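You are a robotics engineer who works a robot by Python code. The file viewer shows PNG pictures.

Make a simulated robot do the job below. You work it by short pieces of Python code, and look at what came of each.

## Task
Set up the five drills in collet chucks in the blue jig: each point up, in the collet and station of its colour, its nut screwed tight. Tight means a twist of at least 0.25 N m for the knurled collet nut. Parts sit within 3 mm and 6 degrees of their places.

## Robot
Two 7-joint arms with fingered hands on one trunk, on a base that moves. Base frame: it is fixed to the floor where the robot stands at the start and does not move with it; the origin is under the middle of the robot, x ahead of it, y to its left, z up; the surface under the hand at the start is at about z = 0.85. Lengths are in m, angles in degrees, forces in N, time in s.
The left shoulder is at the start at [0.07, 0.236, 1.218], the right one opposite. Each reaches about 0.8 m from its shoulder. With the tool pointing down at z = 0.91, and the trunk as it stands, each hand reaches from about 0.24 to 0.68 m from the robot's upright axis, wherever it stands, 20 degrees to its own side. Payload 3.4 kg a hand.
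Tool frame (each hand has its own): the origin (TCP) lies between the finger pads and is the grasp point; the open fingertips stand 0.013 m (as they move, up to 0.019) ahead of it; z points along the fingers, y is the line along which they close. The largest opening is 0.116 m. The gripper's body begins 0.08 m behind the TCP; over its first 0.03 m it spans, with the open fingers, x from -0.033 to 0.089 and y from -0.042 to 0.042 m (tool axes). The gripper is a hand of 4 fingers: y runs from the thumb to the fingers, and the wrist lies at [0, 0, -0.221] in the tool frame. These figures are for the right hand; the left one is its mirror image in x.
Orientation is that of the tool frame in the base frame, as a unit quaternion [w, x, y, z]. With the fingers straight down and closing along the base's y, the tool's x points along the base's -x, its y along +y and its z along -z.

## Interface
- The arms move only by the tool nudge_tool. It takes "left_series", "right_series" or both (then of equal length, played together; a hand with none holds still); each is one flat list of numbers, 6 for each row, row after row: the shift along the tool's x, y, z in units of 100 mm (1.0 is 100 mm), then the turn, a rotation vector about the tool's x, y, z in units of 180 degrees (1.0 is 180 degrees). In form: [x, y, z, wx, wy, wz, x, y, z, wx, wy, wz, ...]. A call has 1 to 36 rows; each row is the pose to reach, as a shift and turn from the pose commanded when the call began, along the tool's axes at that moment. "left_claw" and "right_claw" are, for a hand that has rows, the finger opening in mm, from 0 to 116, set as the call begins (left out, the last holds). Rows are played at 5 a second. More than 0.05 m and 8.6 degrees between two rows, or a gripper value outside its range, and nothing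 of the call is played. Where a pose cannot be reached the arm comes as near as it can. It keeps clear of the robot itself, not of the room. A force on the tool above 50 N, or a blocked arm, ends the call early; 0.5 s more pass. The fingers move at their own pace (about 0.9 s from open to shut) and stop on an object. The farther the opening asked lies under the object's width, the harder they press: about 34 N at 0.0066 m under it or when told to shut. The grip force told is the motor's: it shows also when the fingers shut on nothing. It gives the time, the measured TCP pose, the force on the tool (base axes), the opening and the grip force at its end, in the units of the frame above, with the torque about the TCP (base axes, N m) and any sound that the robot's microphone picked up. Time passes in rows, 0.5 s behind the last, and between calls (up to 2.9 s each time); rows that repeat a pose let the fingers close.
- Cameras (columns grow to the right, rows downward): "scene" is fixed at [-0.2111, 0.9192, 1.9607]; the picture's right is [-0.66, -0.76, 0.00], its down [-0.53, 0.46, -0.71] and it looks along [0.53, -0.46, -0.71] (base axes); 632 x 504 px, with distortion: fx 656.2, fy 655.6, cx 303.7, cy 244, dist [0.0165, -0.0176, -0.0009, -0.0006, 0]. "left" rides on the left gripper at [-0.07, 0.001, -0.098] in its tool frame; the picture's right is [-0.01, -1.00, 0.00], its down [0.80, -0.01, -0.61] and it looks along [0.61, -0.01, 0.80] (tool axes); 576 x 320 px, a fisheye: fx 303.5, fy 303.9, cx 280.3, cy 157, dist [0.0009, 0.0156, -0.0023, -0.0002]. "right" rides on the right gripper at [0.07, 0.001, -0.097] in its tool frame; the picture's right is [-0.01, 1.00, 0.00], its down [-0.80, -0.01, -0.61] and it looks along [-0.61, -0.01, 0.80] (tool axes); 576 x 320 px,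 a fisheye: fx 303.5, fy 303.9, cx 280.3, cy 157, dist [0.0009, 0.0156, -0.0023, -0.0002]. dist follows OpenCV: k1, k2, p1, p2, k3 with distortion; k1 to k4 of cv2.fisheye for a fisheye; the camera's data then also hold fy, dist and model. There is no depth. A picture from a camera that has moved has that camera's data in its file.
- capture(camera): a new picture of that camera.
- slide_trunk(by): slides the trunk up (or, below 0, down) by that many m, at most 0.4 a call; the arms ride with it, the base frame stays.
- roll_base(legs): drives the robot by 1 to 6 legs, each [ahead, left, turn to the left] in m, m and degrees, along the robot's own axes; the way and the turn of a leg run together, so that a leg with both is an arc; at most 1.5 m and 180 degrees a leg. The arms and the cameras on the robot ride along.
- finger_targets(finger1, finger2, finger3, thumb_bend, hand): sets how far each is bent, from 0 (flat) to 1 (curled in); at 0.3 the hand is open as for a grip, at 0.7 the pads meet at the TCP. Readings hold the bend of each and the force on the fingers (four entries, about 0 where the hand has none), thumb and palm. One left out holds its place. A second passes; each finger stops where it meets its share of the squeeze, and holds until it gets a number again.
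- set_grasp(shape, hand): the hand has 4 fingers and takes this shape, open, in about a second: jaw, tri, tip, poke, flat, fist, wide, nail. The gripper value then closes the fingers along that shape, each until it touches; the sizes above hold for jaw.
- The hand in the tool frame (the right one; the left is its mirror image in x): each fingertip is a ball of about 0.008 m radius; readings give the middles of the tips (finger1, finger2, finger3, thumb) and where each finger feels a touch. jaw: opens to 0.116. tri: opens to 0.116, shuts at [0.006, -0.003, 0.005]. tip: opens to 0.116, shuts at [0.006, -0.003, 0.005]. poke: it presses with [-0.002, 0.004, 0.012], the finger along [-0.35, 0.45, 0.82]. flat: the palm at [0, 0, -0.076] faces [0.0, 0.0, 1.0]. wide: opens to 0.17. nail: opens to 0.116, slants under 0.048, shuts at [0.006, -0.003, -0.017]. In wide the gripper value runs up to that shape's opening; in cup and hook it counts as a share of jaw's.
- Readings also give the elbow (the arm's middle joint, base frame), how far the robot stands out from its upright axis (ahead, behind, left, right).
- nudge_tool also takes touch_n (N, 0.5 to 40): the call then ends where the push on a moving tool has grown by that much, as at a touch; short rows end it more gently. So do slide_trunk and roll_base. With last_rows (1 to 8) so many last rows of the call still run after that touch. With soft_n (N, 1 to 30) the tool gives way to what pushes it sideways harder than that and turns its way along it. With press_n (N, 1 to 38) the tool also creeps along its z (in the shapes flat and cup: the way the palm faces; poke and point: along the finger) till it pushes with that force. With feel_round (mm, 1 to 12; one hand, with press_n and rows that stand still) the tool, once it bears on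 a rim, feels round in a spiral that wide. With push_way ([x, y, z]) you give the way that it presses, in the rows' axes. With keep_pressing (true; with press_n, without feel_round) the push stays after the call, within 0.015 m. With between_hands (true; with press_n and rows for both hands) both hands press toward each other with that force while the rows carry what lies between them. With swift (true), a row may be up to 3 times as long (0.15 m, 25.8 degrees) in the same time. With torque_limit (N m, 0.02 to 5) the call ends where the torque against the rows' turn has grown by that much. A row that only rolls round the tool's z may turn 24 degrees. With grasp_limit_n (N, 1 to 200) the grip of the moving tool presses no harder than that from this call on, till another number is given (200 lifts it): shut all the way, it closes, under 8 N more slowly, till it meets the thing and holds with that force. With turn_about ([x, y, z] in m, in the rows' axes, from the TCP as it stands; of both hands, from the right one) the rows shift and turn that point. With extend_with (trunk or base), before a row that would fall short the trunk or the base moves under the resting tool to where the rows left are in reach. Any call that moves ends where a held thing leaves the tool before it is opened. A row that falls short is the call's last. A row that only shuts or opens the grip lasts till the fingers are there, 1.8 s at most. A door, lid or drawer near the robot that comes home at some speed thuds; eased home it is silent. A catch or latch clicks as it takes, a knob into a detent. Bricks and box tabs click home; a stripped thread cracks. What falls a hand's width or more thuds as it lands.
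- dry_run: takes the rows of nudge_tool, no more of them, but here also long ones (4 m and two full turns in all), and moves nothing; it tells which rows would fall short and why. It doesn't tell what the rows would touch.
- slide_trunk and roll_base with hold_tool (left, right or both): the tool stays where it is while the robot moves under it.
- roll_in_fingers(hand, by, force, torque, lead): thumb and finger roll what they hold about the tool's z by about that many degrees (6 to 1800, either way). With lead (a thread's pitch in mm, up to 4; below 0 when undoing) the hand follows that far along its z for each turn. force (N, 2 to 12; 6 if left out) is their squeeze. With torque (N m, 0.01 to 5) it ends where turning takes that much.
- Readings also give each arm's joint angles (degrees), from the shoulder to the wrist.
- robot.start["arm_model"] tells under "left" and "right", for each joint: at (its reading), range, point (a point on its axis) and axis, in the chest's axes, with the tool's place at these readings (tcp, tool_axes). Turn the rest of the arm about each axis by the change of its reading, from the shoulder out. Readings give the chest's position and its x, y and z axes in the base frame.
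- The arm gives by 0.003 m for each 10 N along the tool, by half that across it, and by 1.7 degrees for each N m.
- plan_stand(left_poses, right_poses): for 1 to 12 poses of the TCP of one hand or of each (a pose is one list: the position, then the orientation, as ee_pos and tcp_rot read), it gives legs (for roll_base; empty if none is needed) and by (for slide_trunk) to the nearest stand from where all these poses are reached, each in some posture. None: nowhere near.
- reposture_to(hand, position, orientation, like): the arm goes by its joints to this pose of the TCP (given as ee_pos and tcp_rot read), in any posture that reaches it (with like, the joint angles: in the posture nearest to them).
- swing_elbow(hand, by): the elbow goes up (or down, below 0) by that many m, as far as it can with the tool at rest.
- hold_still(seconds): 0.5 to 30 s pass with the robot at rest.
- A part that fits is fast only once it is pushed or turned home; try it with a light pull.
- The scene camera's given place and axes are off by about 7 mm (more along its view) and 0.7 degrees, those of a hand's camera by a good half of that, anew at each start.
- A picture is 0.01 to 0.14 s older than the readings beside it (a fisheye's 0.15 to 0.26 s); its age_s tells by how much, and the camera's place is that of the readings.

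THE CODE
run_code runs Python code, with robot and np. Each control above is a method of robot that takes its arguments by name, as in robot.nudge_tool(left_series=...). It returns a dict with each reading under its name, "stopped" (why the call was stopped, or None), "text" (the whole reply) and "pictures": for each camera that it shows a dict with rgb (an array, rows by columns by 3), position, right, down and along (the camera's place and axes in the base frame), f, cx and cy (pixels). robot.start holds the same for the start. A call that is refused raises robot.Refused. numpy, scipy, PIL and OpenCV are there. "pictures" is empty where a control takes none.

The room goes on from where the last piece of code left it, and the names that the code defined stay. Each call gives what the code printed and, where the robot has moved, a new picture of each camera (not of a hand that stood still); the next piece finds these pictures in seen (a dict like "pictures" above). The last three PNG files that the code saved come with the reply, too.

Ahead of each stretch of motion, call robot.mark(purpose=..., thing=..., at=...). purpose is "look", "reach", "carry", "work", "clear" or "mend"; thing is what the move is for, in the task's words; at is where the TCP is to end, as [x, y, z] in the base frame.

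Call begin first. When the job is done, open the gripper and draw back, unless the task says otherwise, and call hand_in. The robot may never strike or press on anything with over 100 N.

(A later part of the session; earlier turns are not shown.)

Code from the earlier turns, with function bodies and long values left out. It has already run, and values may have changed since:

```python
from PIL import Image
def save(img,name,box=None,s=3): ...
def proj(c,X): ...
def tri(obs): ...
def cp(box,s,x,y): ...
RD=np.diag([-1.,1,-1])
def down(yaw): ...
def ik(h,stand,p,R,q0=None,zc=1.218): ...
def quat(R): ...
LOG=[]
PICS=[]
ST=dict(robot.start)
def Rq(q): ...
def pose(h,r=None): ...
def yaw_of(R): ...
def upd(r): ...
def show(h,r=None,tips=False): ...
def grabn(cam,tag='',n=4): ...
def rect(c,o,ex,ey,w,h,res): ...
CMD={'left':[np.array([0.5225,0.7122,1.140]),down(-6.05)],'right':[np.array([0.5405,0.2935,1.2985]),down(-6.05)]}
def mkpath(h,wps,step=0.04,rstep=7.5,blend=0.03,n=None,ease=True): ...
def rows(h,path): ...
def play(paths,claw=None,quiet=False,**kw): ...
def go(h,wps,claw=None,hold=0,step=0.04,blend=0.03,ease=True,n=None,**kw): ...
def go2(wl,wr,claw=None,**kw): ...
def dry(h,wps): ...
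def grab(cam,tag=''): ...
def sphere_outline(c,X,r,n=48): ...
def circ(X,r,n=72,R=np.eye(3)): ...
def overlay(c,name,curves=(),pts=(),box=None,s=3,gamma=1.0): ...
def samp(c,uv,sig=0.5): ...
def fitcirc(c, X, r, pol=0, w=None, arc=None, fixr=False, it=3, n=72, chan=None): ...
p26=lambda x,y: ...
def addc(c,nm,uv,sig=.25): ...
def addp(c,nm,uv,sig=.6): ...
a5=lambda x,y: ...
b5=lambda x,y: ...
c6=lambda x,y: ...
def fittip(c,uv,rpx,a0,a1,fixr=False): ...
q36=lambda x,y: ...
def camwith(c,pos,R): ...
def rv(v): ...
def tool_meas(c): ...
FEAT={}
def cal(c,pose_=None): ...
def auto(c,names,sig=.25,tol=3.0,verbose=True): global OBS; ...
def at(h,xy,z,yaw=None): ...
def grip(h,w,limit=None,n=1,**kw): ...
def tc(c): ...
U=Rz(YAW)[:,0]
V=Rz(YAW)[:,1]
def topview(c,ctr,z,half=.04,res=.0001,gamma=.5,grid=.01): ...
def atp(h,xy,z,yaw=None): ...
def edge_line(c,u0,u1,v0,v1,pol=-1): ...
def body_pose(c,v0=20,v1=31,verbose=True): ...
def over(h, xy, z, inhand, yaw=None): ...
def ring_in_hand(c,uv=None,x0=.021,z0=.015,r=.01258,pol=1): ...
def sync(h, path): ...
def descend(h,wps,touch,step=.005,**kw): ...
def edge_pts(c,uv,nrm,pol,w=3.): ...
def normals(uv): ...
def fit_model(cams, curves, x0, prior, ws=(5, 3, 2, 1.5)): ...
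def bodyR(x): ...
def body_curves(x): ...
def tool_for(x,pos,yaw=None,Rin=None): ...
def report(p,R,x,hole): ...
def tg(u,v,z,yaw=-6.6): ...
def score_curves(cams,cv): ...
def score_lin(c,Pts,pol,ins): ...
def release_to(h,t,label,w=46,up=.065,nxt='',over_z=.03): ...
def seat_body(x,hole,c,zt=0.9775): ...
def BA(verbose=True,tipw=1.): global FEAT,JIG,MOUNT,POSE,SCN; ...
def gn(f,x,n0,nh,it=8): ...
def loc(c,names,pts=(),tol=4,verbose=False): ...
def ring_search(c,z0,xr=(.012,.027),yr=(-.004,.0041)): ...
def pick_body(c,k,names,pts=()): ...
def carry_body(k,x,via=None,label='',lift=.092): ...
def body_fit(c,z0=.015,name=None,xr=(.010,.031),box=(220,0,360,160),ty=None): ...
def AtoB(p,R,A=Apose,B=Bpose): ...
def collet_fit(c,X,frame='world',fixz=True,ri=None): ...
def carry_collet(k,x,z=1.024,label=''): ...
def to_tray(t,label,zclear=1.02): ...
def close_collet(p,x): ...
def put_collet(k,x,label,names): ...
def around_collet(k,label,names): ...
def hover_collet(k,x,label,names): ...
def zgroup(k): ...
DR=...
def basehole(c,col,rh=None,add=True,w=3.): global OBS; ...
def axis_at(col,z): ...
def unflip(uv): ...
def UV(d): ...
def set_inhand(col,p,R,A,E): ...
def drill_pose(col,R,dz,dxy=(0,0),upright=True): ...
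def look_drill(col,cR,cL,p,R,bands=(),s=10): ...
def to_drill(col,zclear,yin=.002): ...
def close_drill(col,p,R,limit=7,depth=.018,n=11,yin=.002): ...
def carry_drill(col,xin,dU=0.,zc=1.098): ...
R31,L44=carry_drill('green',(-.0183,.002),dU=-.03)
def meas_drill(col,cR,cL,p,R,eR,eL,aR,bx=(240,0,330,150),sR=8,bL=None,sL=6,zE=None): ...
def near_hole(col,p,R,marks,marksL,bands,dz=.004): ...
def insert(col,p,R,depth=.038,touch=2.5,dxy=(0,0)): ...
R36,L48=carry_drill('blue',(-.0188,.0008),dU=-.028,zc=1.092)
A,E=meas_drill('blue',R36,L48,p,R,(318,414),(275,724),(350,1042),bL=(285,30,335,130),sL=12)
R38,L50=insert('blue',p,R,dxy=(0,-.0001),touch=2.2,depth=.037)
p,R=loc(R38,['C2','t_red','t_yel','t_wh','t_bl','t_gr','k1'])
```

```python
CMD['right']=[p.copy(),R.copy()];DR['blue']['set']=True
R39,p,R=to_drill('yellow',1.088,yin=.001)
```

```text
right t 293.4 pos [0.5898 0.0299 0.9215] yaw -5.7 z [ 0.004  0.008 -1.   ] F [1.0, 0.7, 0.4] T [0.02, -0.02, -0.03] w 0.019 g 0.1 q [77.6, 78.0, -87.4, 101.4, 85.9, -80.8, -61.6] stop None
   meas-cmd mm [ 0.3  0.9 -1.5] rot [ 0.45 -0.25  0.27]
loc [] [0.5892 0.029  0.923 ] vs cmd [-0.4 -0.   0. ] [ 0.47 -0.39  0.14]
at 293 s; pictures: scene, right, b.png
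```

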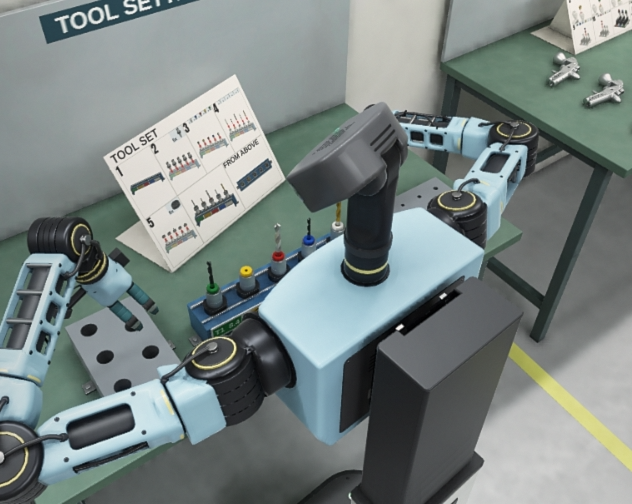

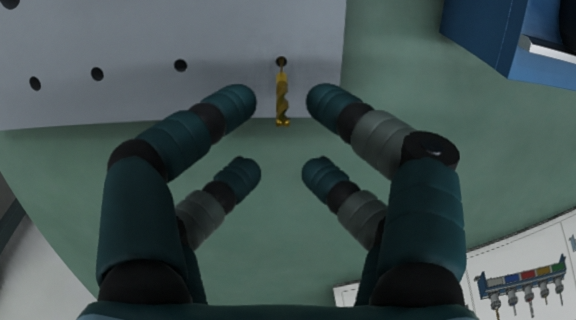

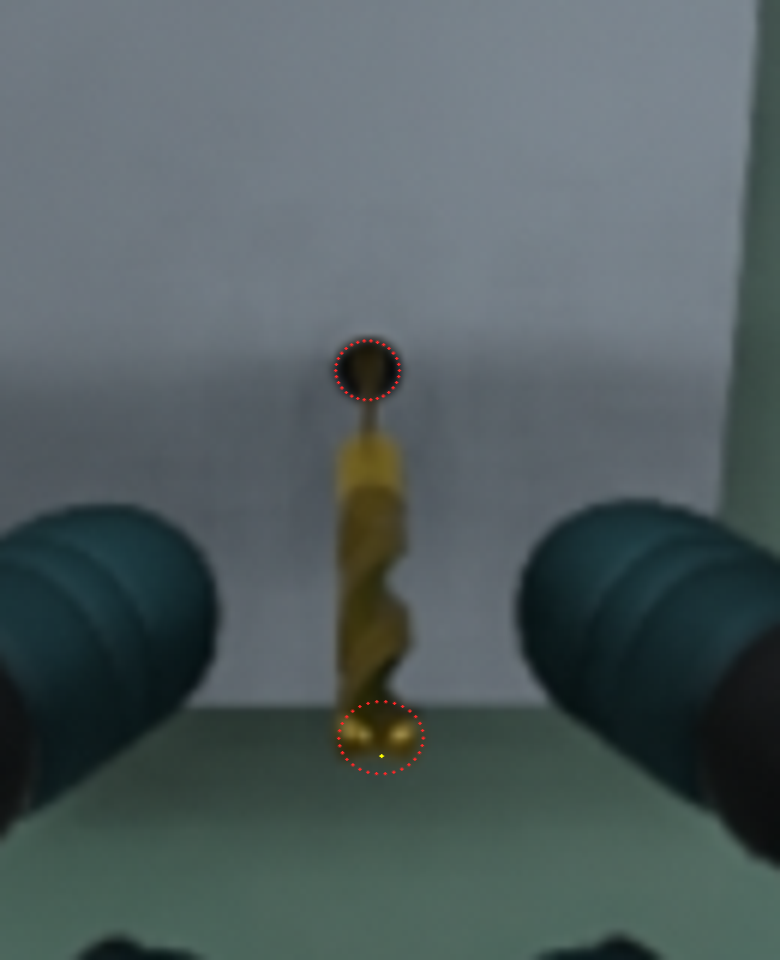

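```python
R40,p,R=close_drill('yellow',p,R,yin=.001,depth=.0165)
```

```text
trim [ 0.289  -0.0349 -0.5122]
right t 296.4 pos [0.5902 0.0294 0.9212] yaw -5.7 z [ 0.004  0.008 -1.   ] F [0.0, -0.1, 1.5] T [-0.02, 0.0, 0.0] w 0.0 g 3.0 q [77.6, 77.9, -87.3, 101.1, 85.9, -80.7, -61.7] stop None
   tips [[0.0189, 0.0087, 0.0046], [-0.0193, 0.0052, 0.0045], [-0.019, -0.0063, 0.004], [0.0182, -0.0082, 0.0054]] ff [4.3, 0.0, 0.1, 0.1, 4.3, 0.0] bend [0.69, 0.71, 0.71, 0.7]
[[0.0181, 0.0034, 0.0044], None, None, [0.0182, -0.0021, 0.0051]]
loc [] [0.5894 0.0289 0.9221] vs cmd [-0.  -0.1 -0.4] [ 0.47 -0.37  0.13]
in hand [-0.0185  0.0013  0.013 ]
at 296 s; pictures: scene, right, b.png
```

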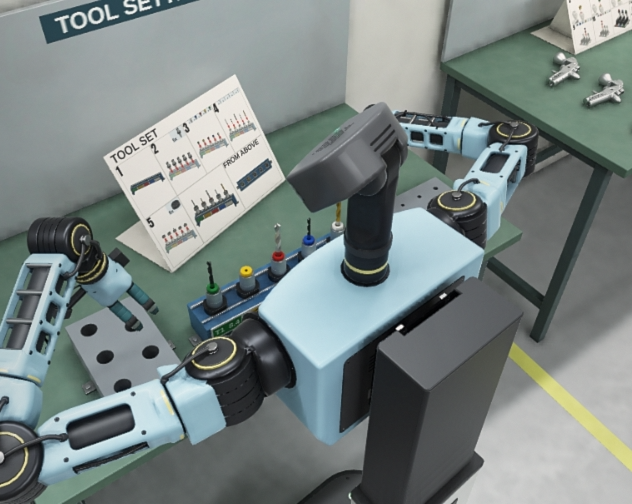

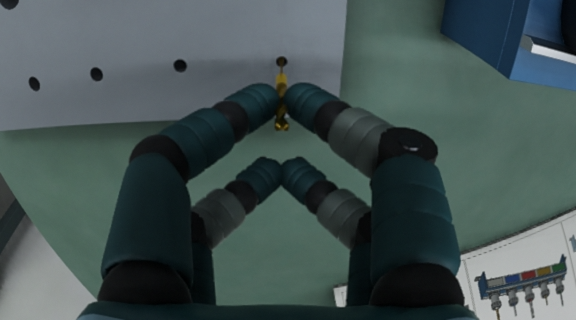

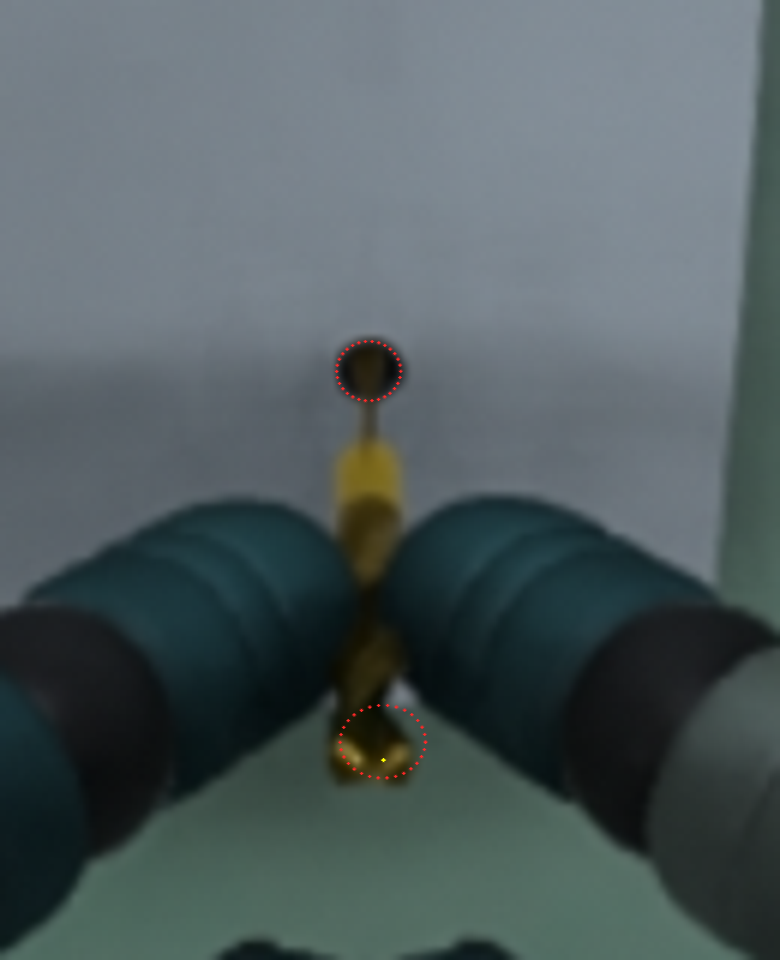

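```python
CMD['right'][0]=p.copy()
R41,L51=carry_drill('yellow',(-.0182,.0003),dU=-.028,zc=1.098)
p,R=loc(R41,['k1','k2','k4','k5'],verbose=True);POSE[L51['id']]=POSE[L48['id']]
cr=cal(R41);u=proj(cr,FEAT['C2']);print(u)
save(R41['rgb'],'b.png',(240,0,330,150),8)
cl=cal(L51);print(unflip(proj(cl,FEAT['C2'])))
save(L51['rgb'][::-1,::-1].copy(),'c.png',(265,55,315,155),12)
```

```text
red min dist mm 28
white min dist mm 30
green min dist mm 79
blue min dist mm 30
lowest end over the jig 0.9947000000000001 27
right t 302.4 pos [0.5662 0.4103 1.0635] yaw -5.7 z [ 0.004  0.008 -1.   ] F [0.7, 0.3, 0.3] T [0.01, 0.02, -0.01] w 0.0 g 2.9 q [96.8, 23.0, -83.6, 102.7, 97.9, -96.9, -4.6] stop None
   meas-cmd mm [-1.   0.8  1.7] rot [ 0.45 -0.25  0.27]
right t 302.4 pos [0.5662 0.4103 1.0635] yaw -5.7 z [ 0.004  0.008 -1.   ] F [0.7, 0.3, 0.3] T [0.01, 0.02, -0.01] w 0.0 g 2.9 q [96.8, 23.0, -83.6, 102.7, 97.9, -96.9, -4.6] stop None
   tips [[0.0187, 0.0072, 0.0052], [-0.0189, 0.0073, 0.0045], [-0.0189, -0.0068, 0.0033], [0.0182, -0.0082, 0.0054]] ff [4.1, 0.0, 0.1, 0.1, 4.1, 0.0] bend [0.7, 0.71, 0.71, 0.7]
[[0.0173, 0.0021, 0.0051], None, None, [0.016, -0.0027, 0.0048]]
   k1 d mm [-0.   0.1] r 16.15 mad 0.08 n 72
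   k2 d mm [ 0. -0.] r 16.23 mad 0.06 n 72
   k4 d mm [-0.1 -0.1] r 16.11 mad 0.07 n 72
   k5 d mm [ 0.  -0.2] r 16.11 mad 0.07 n 33
loc ['k1', 'k2', 'k4', 'k5'] [0.5665 0.4101 1.0642] vs cmd [-0.6  0.6  2.4] [ 0.3  -0.25  0.17]
[279.1986  49.2731]
[290.7043 137.5356]
at 302 s; pictures: scene, right, b.png, c.png
```

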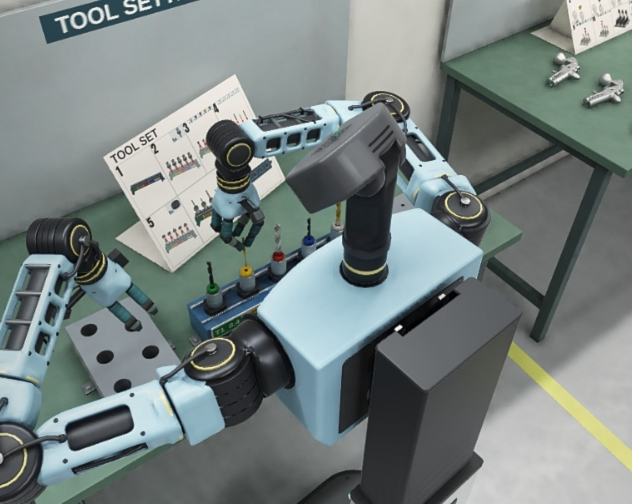

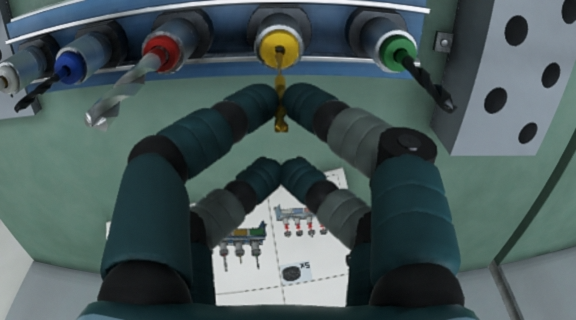

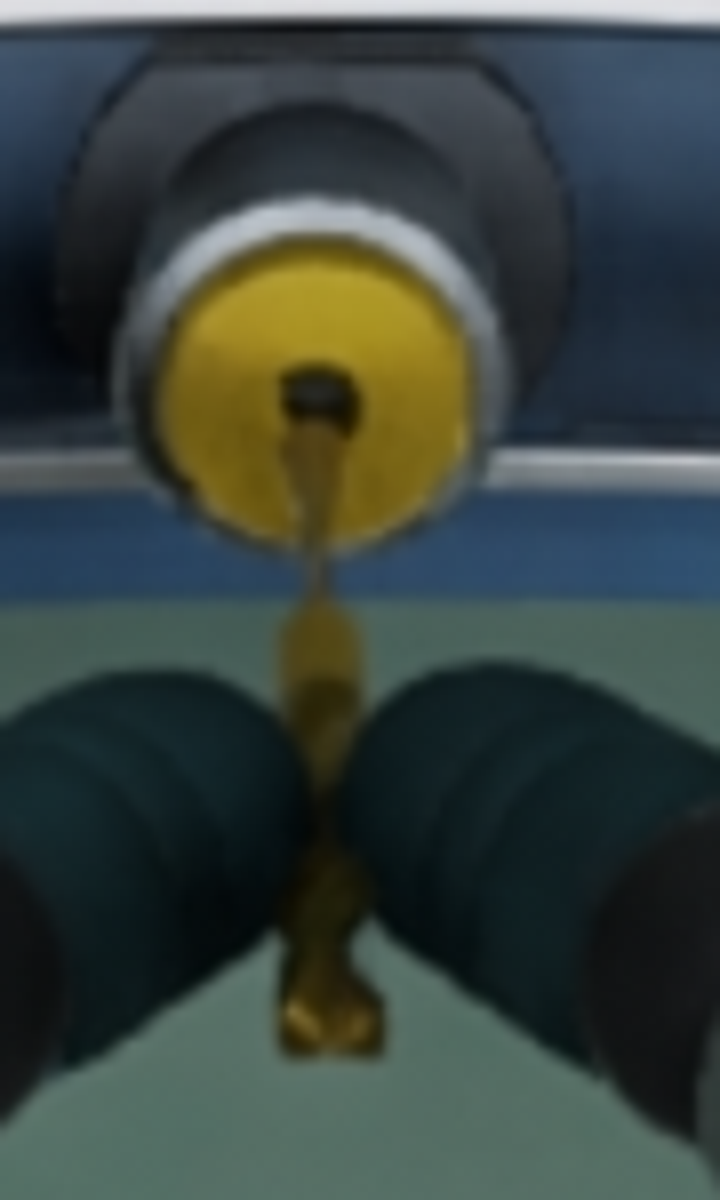

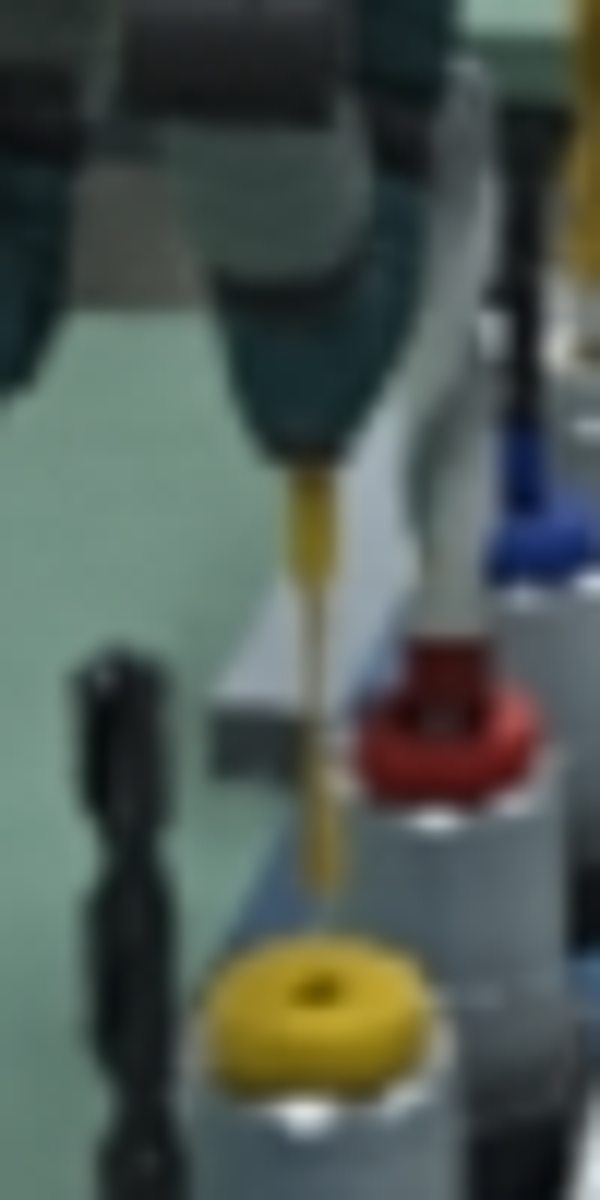

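```python
A,E=meas_drill('yellow',R41,L51,p,R,(312,450),(323,888),(332,1035),bL=(265,55,315,155),sL=12)
set_inhand('yellow',p,R,A,E);print(DR['yellow'])
H,res=tri([(cal(L51),unflip(cp((265,55,315,155),12,317,990))),(cal(R41),cp((240,0),8,319,403))]);print('hole',UV(H-FEAT['C2']),res)
```

```text
hole [ 0.5  -0.09  0.  ] 0.0034445525176820427 0.04398152620927227 [316.3704 404.2605]
left hole pred [314.4511 996.4267]
E [-0.62 -0.39 13.19] [array([0.4, 0.1]), array([-0. , -0.8])] z at pick 0.8558653449929733
A [ 0.06  0.6  92.28] L 0.0790980510937031
{'k': 'y', 'r': 0.0025, 'st': 2, 'zpick': np.float64(0.922077275814795), 'A': array([ 0.0174,  0.0005, -0.0129]), 'E': array([ 0.0184, -0.0009,  0.0661])}
hole [-0.1251  0.1336  0.9072] [array([0.2, 0.1]), array([-0. , -0.4])]
at 302 s; pictures: none, as the robot has not moved
```

```python
C2old=FEAT['C2'].copy();FEAT['C2']=H.copy()
R42,L52,p,R=near_hole('yellow',p,R,['k1','k2','k4','k5'],[],(.035,.044),dz=.0035)
POSE[L52['id']]=POSE[L48['id']];bx,bl=look_drill('yellow',R42,L52,p,R,(.035,.044))
```

```text
[-0.0781 -0.3023 -8.6256] [ 0.661  -0.5662 -0.    ]
right t 303.5 pos [0.5664 0.4098 1.0541] yaw -5.8 z [ 0.011  0.017 -1.   ] F [-0.1, -0.3, 0.3] T [0.01, -0.01, 0.0] w 0.0 g 3.1 q [95.8, 23.9, -84.2, 104.0, 96.5, -95.5, -4.5] stop None
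   meas-cmd mm [-0.  -0.  -1.4] rot [ 0.04  0.19 -0.01]
ff [4.2, 0.1, 0.0, 0.0, 4.2, 0.0]
loc ['k1', 'k2', 'k4'] [0.5665 0.4087 1.0534] vs cmd [ 0.1 -1.1 -2.1] [-0.07 -0.05 -0.03]
loc [] [0.5235 0.6651 1.0967] vs cmd [ 0.  -0.7  0. ] [-0.15 -0.09 -0.06]
E [ 0.2 -1.2  1.3] A [ 0.2 -1.1 80.4]
right box (250, 0, 310, 80) 10
left box (264, 166, 304, 266) 10
E [ 0.2 -1.2  1.3] A [ 0.2 -1.1 80.4]
right box (250, 0, 310, 80) 10
left box (264, 167, 304, 267) 10
at 304 s; pictures: scene, right, b.png, c.png
```

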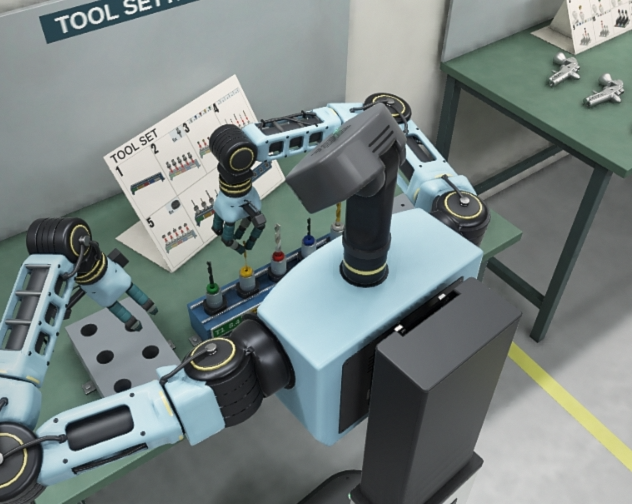

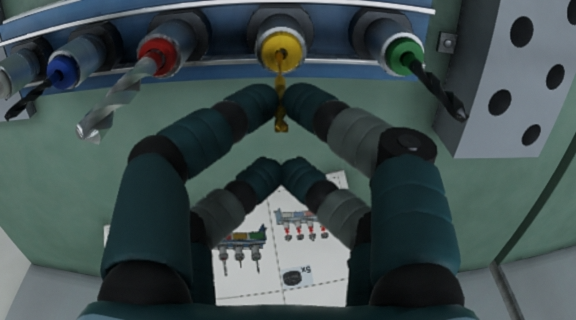

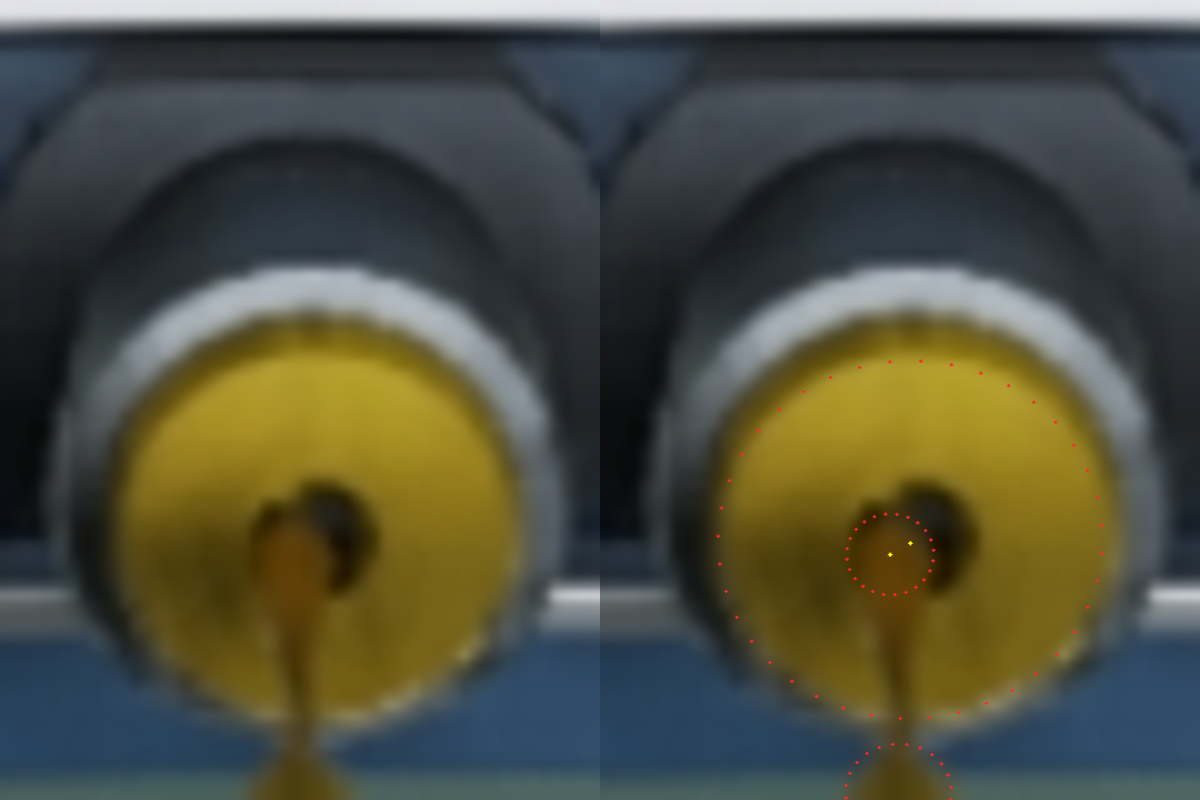

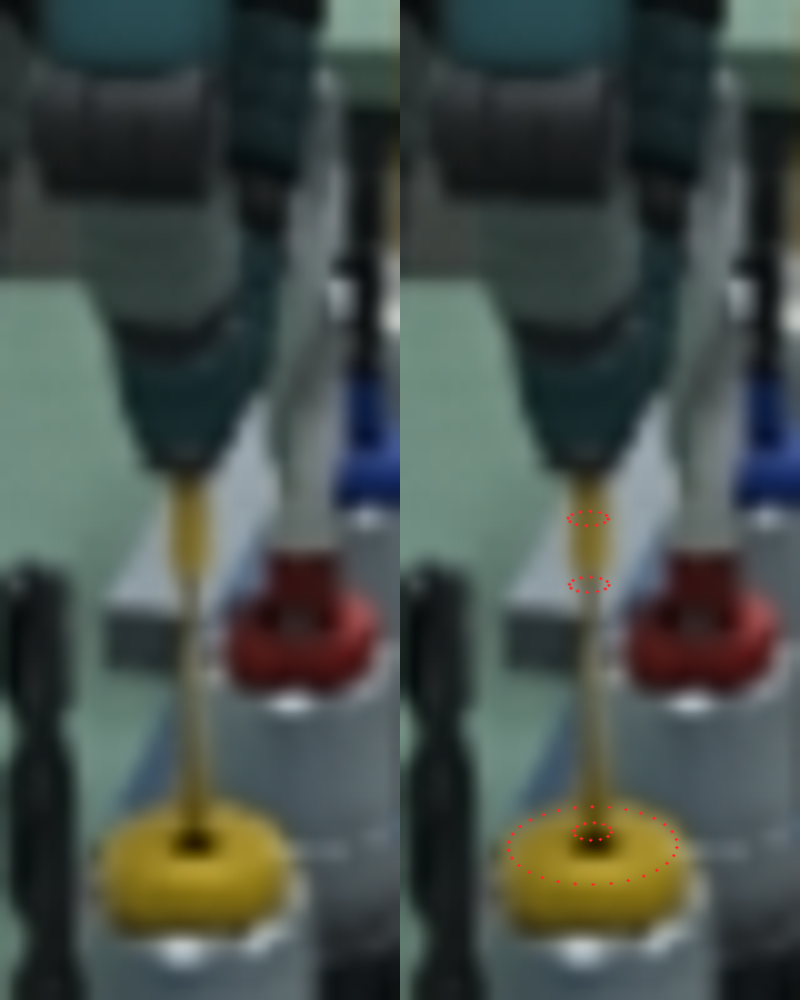

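```python
CMD['right']=[p.copy(),R.copy()]
t=p+.0017*V-.0003*U
robot.mark(purpose='carry',thing='yellow drill down into the yellow collet',at=list(t-[0,0,.035]))
path=[(t+[0,0,z],R) for z in [0,-.0007,-.002,-.004]+list(np.linspace(-.004,-.038,9)[1:])]
r=play({'right':path},touch_n=2.2)
if r['stopped']: sync('right',[(p,R)]+path)
print(ST['right_finger forces'])
R43=grabn('right','yellow in',4);L53=grabn('left','yellow in',4)
p,R=loc(R43,['k1','k2','k4','k5']);POSE[L53['id']]=POSE[L48['id']]
bx,bl=look_drill('yellow',R43,L53,p,R,(.035,.044))
```

```text
right t 306.8 pos [0.5666 0.411  1.0189] yaw -6.0 z [ 0.011  0.017 -1.   ] F [-0.3, 0.1, 0.0] T [0.01, 0.09, 0.03] w 0.0 g 4.3 q [92.2, 24.2, -86.7, 105.0, 92.4, -92.5, -4.2] stop stopped in row 12 (right hand): the force on the tool changed by as much as was asked; the commanded pose now lies on the row's line, as far along as the tool got
   meas-cmd mm [0.3 0.6 3.5] rot [ 0.12  0.24 -0.1 ]
[4.7, 0.0, 0.1, 0.0, 4.7, 0.0]
loc ['k1', 'k2', 'k4'] [0.5661 0.4091 1.0184] vs cmd [-0.2 -1.4 -0.5] [ 0.    0.05 -0.11]
E [ -0.2  -0.8 -33.6] A [-0.2 -0.7 45.5]
right box (250, 0, 310, 80) 10
left box (264, 167, 304, 267) 10
at 307 s; pictures: scene, right, b.png, c.png
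```

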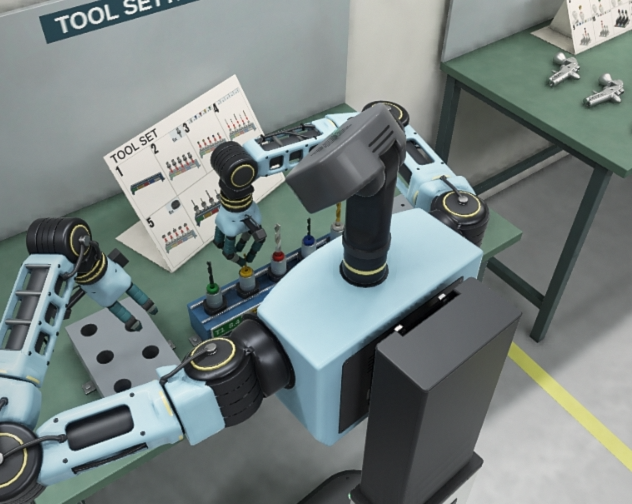

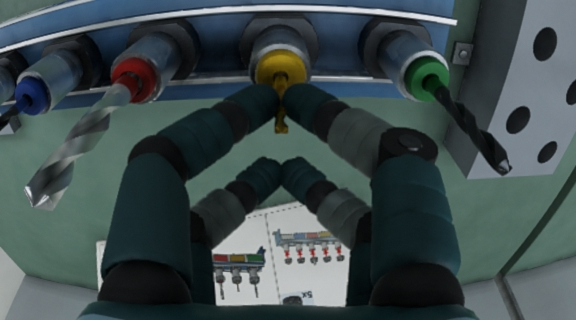

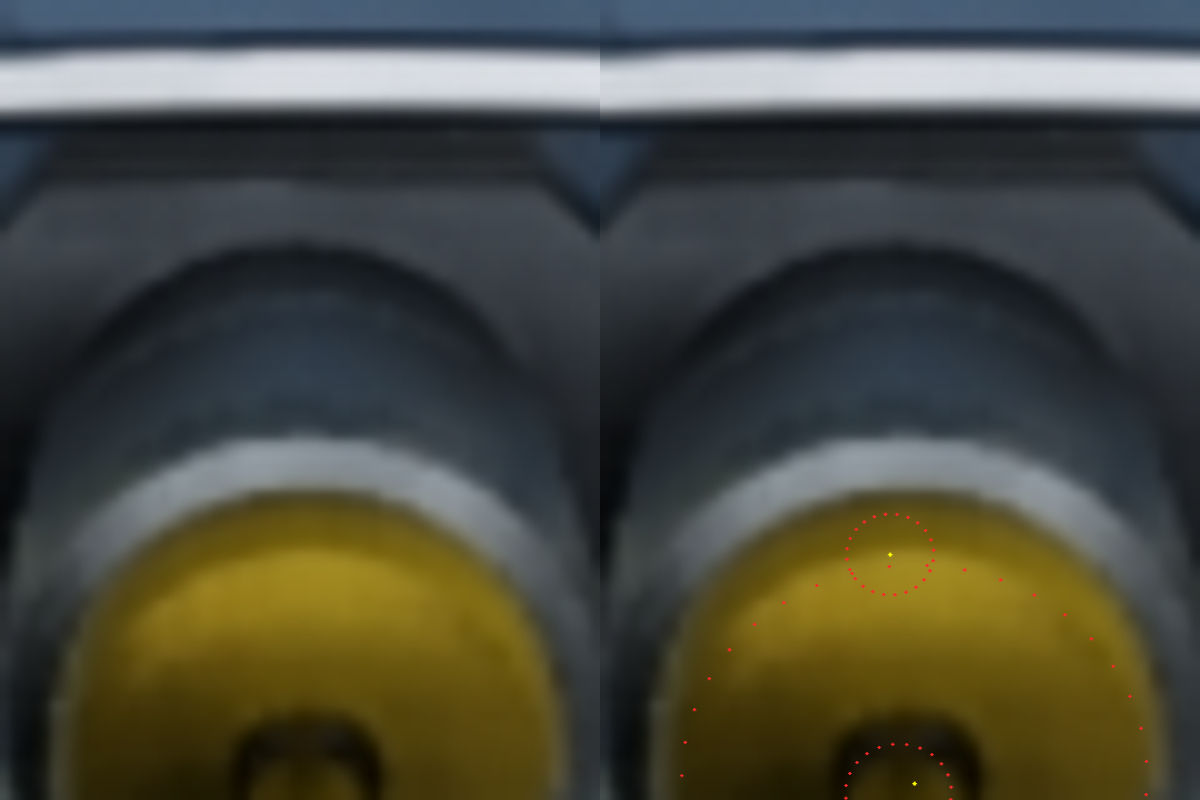

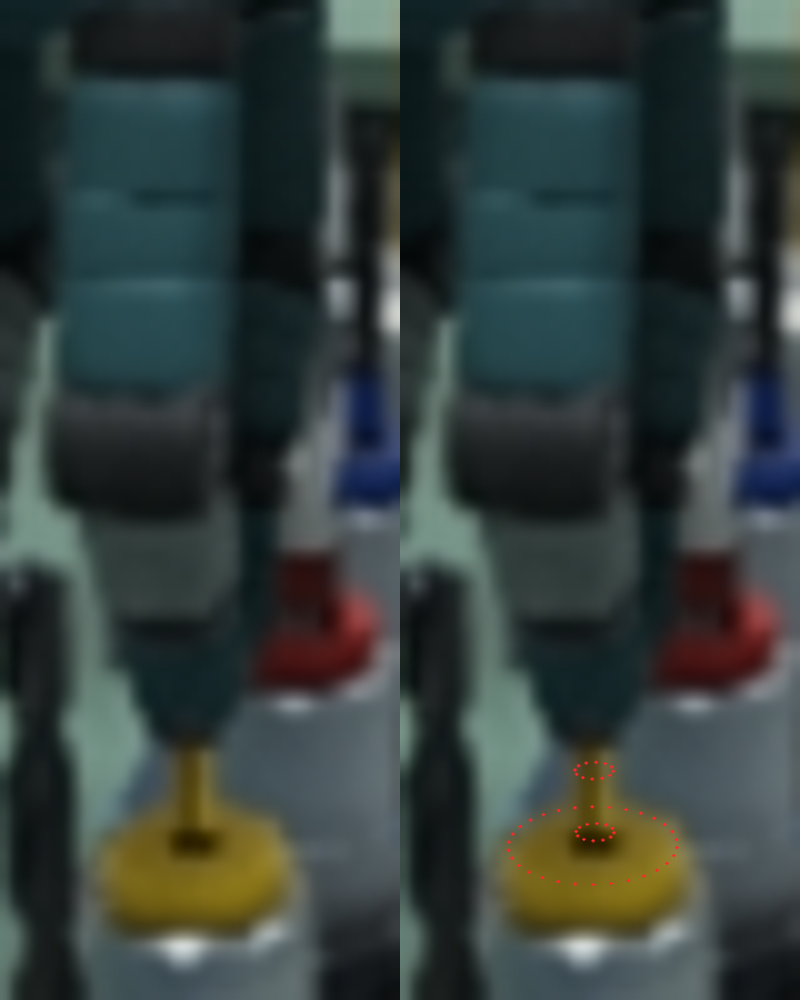

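```python
PY=(p.copy(),R.copy())
T=[]
for l in LOG:
    for h in('left','right'):
        if h+'_fingertips' in l:
            for tp,b in zip(l[h+'_fingertips'],l[h+'_bend']): T.append((abs(tp[1]),tp[2],b,abs(tp[0])))
T=np.array(T)
for lo in np.arange(0.004,.07,.004):
    m=(T[:,0]>=lo)&(T[:,0]<lo+.004)
    if m.sum(): print('y %.3f n %d z %.4f sd %.4f bend %.2f x %.4f'%(T[m,0].mean(),m.sum(),T[m,1].mean(),T[m,1].std(),T[m,2].mean(),T[m,3].mean()))
print([ (j['range']) for j in robot.start['arm_model']['right']['joints']] if 'joints' in robot.start['arm_model']['right'] else robot.start['arm_model']['right'])
print(type(PICS),len(PICS))
for i,c in (PICS.items() if isinstance(PICS,dict) else enumerate(PICS)):
    if c['cam']=='scene': continue
    cc=cal(c);uv=proj(cc,np.array([FEAT['n%d'%k] for k in range(1,6)]));ok=(uv[:,0]>0)&(uv[:,0]<576)&(uv[:,1]>0)&(uv[:,1]<320)
    d=np.linalg.norm(cc['position']-FEAT['n2'])
    if ok.sum()>=2 and d<.26: print(i,c['cam'],c.get('tag'),ok.astype(int),round(d,3),cc['position'].round(3))
```

```text
y 0.006 n 127 z 0.0041 sd 0.0014 bend 0.71 x 0.0189
y 0.010 n 41 z 0.0043 sd 0.0010 bend 0.69 x 0.0184
y 0.014 n 12 z 0.0040 sd 0.0006 bend 0.66 x 0.0189
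y 0.018 n 85 z 0.0041 sd 0.0006 bend 0.62 x 0.0188
y 0.022 n 48 z 0.0043 sd 0.0006 bend 0.61 x 0.0188
y 0.026 n 67 z 0.0044 sd 0.0007 bend 0.58 x 0.0189
y 0.030 n 40 z 0.0048 sd 0.0007 bend 0.55 x 0.0190
y 0.035 n 250 z 0.0042 sd 0.0004 bend 0.52 x 0.0186
y 0.036 n 2 z 0.0052 sd 0.0000 bend 0.51 x 0.0187
y 0.066 n 248 z 0.0048 sd 0.0003 bend 0.30 x 0.0191
{'at': [125.35, -2.91, -78.62, 56.96, 117.05, -115.14, -20.35], 'range': [[-66.0, 170.0], [-23.0, 147.0], [-147.0, 147.0], [2.0, 144.0], [-164.0, 164.0], [-115.0, 115.0], [-172.0, 172.0]], 'point': [[0.0675, -0.1715, -0.0001], [0.0675, -0.2384, -0.0002], [0.1343, -0.2343, 0.0473], [0.2856, -0.1967, 0.1621], [0.338, -0.1285, 0.2155], [0.4027, 0.0464, 0.3039], [0.4029, 0.0466, 0.2489]], 'axis': [[0.0, -1.0, -0.0019], [0.5803, 0.0015, -0.8144], [0.8134, 0.0496, 0.5796], [-0.5607, -0.1985, 0.8039], [0.3136, 0.8476, 0.428], [0.9375, -0.348, 0.0022], [0.0033, 0.0026, -1.0]], 'slides': [False, False, False, False, False, False, False], 'tcp': [0.4034, 0.047, 0.0825], 'tool_axes': [[-1.0, 0.0002, -0.0033], [0.0002, 1.0, 0.0026], [0.0033, 0.0026, -1.0]]}
<class 'list'> 119
at 307 s; pictures: none, as the robot has not moved
```

```python
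for i,c in enumerate(PICS):
    if c['cam']=='scene': continue
    cc=cal(c);N=np.array([FEAT['n%d'%k] for k in range(1,6)]);uv=proj(cc,N);ok=(uv[:,0]>0)&(uv[:,0]<576)&(uv[:,1]>0)&(uv[:,1]<320)
    d=np.linalg.norm(cc['position']-N,axis=1)
    if ok.sum()>=1 and d[ok].min()<.42: print(i,c['cam'],c.get('tag'),ok.astype(int),d[ok].min().round(3),cc['position'].round(3))
save(R43['rgb'][::-1,::-1].copy(),'a.png',(215,30,370,110),8)
save(R31['rgb'][::-1,::-1].copy(),'b.png',(265,30,370,130),10)
```

```text
7 right wait [1 1 1 1 1] 0.341 [ 0.387 -0.033  1.225]
12 left over h5 [1 1 1 1 1] 0.312 [0.573 0.176 1.144]
13 right watch h5 [1 1 1 1 1] 0.341 [ 0.386 -0.035  1.224]
14 left in h5 [1 1 1 1 0] 0.264 [0.571 0.176 1.083]
15 right watch h5 [1 1 1 1 1] 0.34 [ 0.387 -0.036  1.224]
16 left in h5 [1 1 1 1 0] 0.265 [0.57  0.179 1.082]
17 right watch h5 [1 1 1 1 1] 0.341 [ 0.387 -0.035  1.224]
18 left in h5 [1 1 1 0 0] 0.263 [0.564 0.18  1.084]
19 right watch h5 [1 1 1 1 1] 0.34 [ 0.387 -0.036  1.224]
20 left in h5 [1 1 1 0 0] 0.264 [0.566 0.18  1.083]
21 right watch h5 [1 1 1 1 1] 0.34 [ 0.387 -0.036  1.224]
22 left in h5 [1 1 1 0 0] 0.251 [0.569 0.18  1.064]
23 right watch h5 [1 1 1 1 1] 0.342 [ 0.386 -0.034  1.225]
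33 left over h4 [1 1 1 1 0] 0.352 [0.583 0.255 1.137]
34 left in h4 [1 1 0 0 0] 0.305 [0.581 0.255 1.066]
38 left over h3 [1 1 0 0 0] 0.408 [0.598 0.331 1.138]
39 left in h3 [1 0 0 0 0] 0.368 [0.594 0.333 1.066]
52 right around c_red [0 0 1 0 0] 0.15 [0.453 0.045 0.988]
53 right grip c_red [0 0 1 0 0] 0.151 [0.452 0.045 0.988]
69 right over B4 [0 1 0 0 0] 0.37 [0.479 0.263 1.134]
80 right red in [1 0 0 0 0] 0.403 [0.484 0.342 1.159]
82 right red in [1 0 0 0 0] 0.404 [0.486 0.343 1.158]
at 307 s; pictures: a.png, b.png
```

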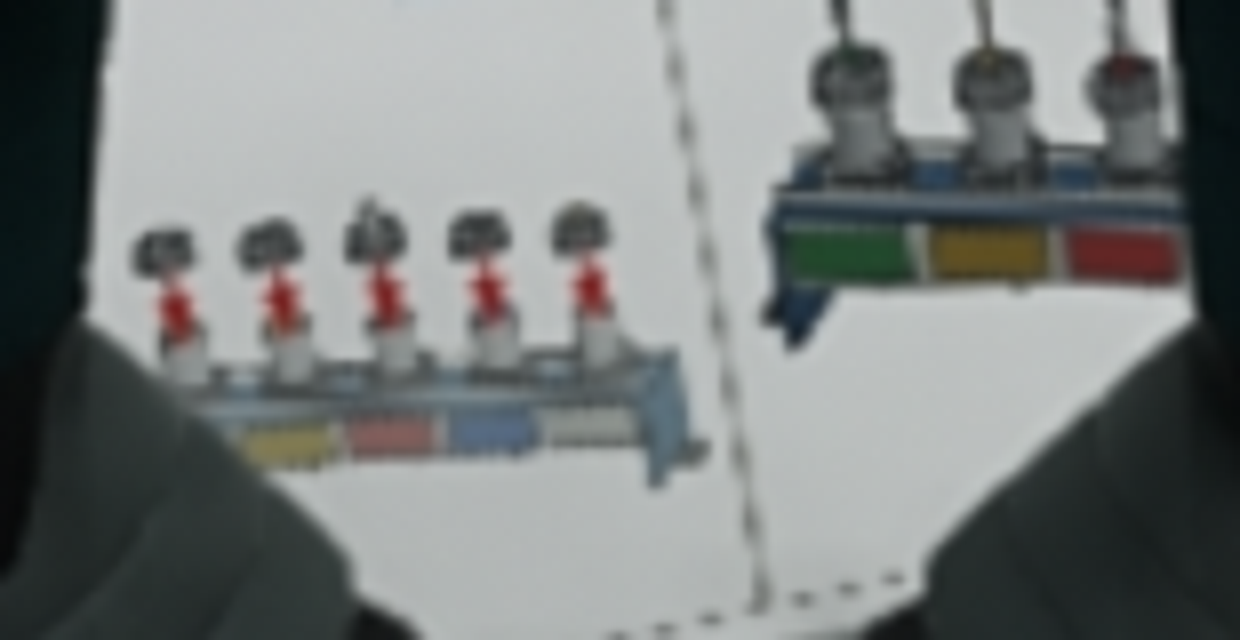

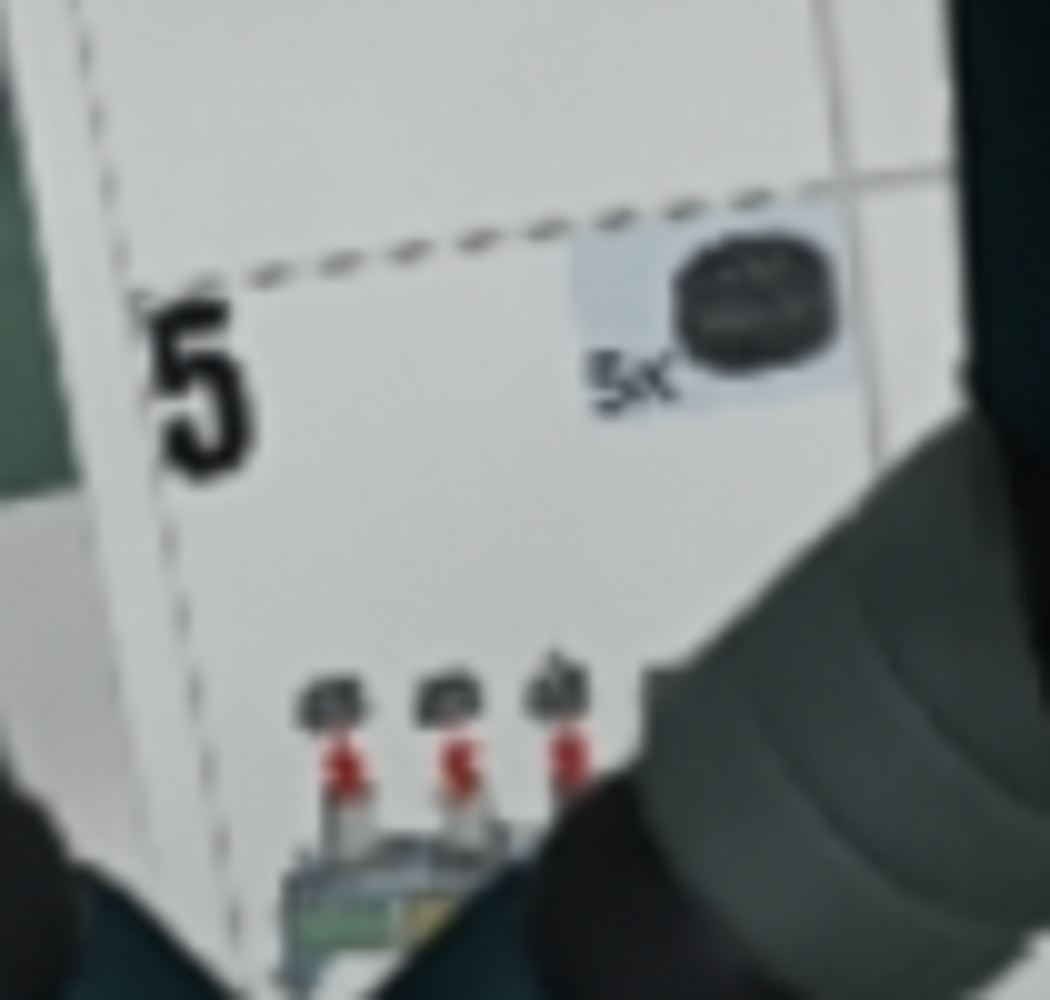

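```python
ims=[]
for i,nm in((22,'a.png'),(13,'b.png')):
    c=PICS[i];cc=cal(c);N=np.array([FEAT['n%d'%k] for k in range(1,4)]);uv=proj(cc,N)
    bx=(max(0,int(uv[:,0].min())-40),max(0,int(uv[:,1].min())-40),min(576,int(uv[:,0].max())+40),min(320,int(uv[:,1].max())+40))
    a=overlay(c,None,box=bx,s=6,gamma=.6);b=overlay(c,None,[proj(cc,circ(n+[0,0,dz],r_,30)) for n in N for dz,r_ in((0,.018),(-.003,.021),(-.0198,.021))],box=bx,s=6,gamma=.6)
    Image.fromarray(np.hstack([a,b]) if a.shape[0]>a.shape[1] else np.vstack([a,b])).save(nm)
```

```text
at 307 s; pictures: a.png, b.png
```

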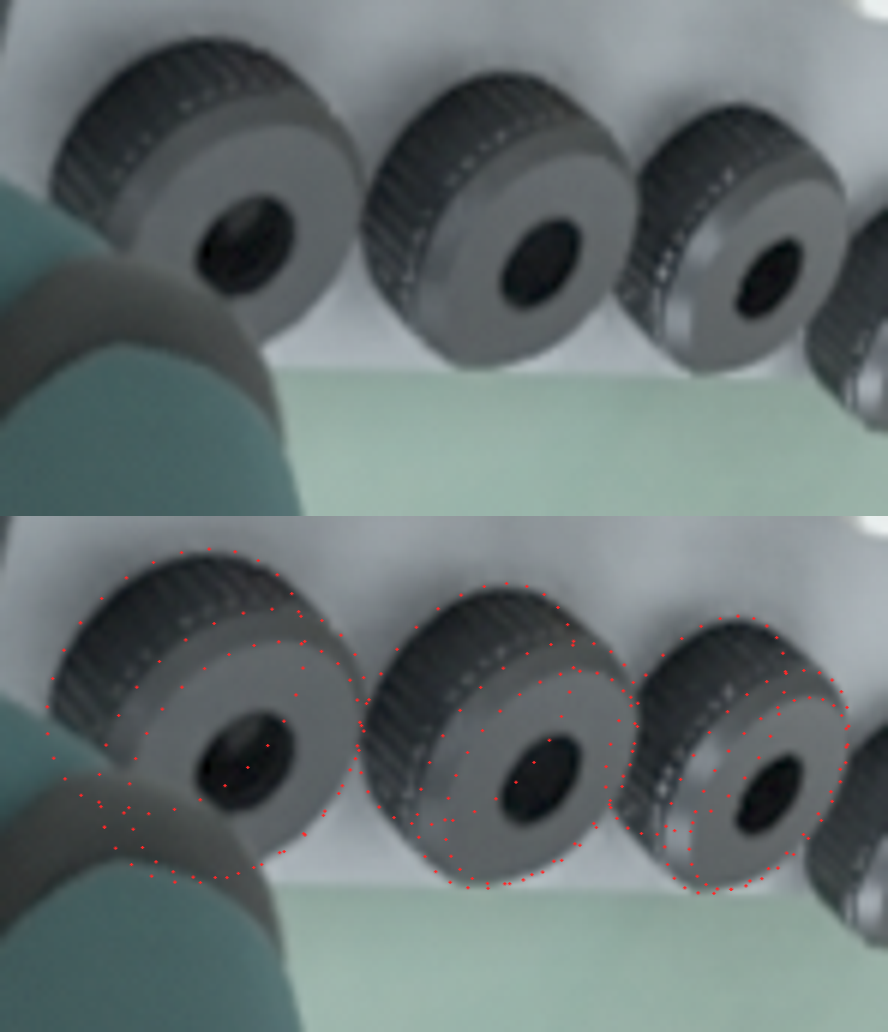

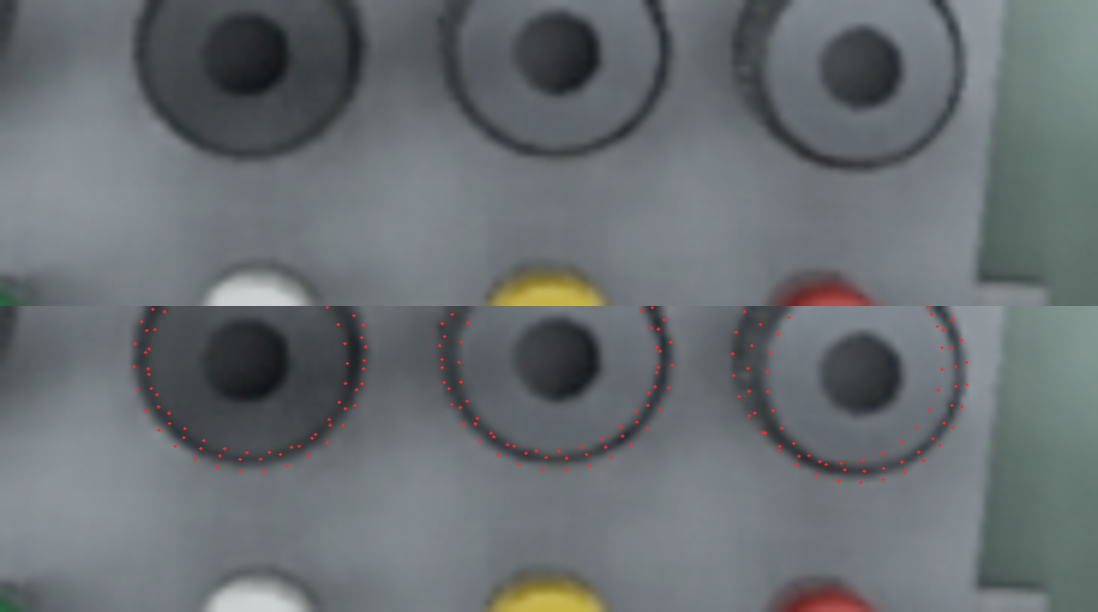

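```python
FEAT['C2']=C2old+.0002*U+.0003*V;DR['yellow']['set']=True
G=.0065   # depth of the tip centres under the nut's top
def to_nut(k,zclear=1.098,first=None,op=38,still=2):
    n=FEAT['n%d'%k];t=at('right',n,n[2]-G+.0042);t=(t[0]-[.0008,.0005,-.0005],t[1])
    p,R=CMD['right'];robot.mark(purpose='clear',thing='finished station',at=list(np.r_[p[:2],zclear]))
    v5=(p-FEAT['h5'])@V
    w=[(np.r_[p[:2],zclear+.006],R,.016),(np.r_[(p-V*(v5+.05)-.06*U)[:2],zclear],t[1],.05),(np.r_[t[0][:2],t[0][2]+.085],t[1],.045),t]
    path=[(p,R)]*still+mkpath('right',w,step=.045);path+=[path[-1]]*2
    dd=robot.dry_run(right_series=rows('right',path))['text'];assert dd.startswith('every row'),dd
    robot.mark(purpose='reach',thing='collet nut',at=list(t[0]))
    r=play({'right':path},{'right':op});assert not r['stopped']
    return grabn('right','around n%d'%k,4)
def nut_in_hand(c,ztop,guess=(0,0),name='b.png',box=(190,70,380,230),s=6):
    # nut's top centre in the 'tool at origin' frame, for a given height of its top
    t=tc(c);o=fitcirc(t,np.r_[guess,ztop],.00775,1,w=.003,it=5)
    print('nut in hand',(o['X']*1000).round(2),'r %.2f mad %.2f'%(o['r']*1000,o['mad']))
    X=o['X'];overlay(c,name,[proj(t,circ(X+[0,0,dz],r_,48)) for dz,r_ in((0,o['r']),(0,.018),(-.003,.0205),(-.0198,.0205))],box=box,s=s,gamma=.6);return o
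CMD['right']=[PY[0].copy(),PY[1].copy()]
N1=to_nut(1)
p,R=loc(N1,['t_red','t_yel','t_wh','t_gr','t_bl','n1','n2','n3'],verbose=True)
x=RD@R.T@(FEAT['n1']-p);print(x);o=nut_in_hand(N1,x[2],x[:2])
```

```text
right t 312.8 pos [0.449  0.0448 0.8873] yaw -6.0 z [-0.    -0.002 -1.   ] F [0.8, -0.5, -0.7] T [0.0, -0.04, 0.02] w 0.0372 g 0.2 q [71.1, 102.6, -93.2, 131.0, 78.5, -71.0, -54.9] stop None
   meas-cmd mm [0.1 0.9 0.3] rot [-0.11  0.01  0.04]
   t_red d mm [-0.1  0.2] r 11.14 mad 0.11 n 72
skip t_yel (0.3105904923195761, 42, np.float64(0.012382073230462072))
skip t_wh (0.32000438888798893, 57, np.float64(0.01073528075620916))
   t_gr d mm [-0.4  0.3] r 11.00 mad 0.14 n 72
   t_bl d mm [ 0.9 -0.3] r 10.95 mad 0.10 n 48
   n1 d mm [ 0.2 -0.1] r 8.08 mad 0.12 n 71
   n2 d mm [ 0.4 -0.1] r 7.54 mad 0.08 n 50
   n3 d mm [-0.1 -0.1] r 8.00 mad 0.09 n 72
loc ['t_red', 't_gr', 't_bl', 'n1', 'n2', 'n3'] [0.4491 0.0444 0.8878] vs cmd [0.2 0.5 0.7] [ 0.   -0.2  -0.02]
[0.0006 0.     0.001 ]
nut in hand [ 0.75 -0.01  1.05] r 8.07 mad 0.12
at 313 s; pictures: scene, right, b.png
```

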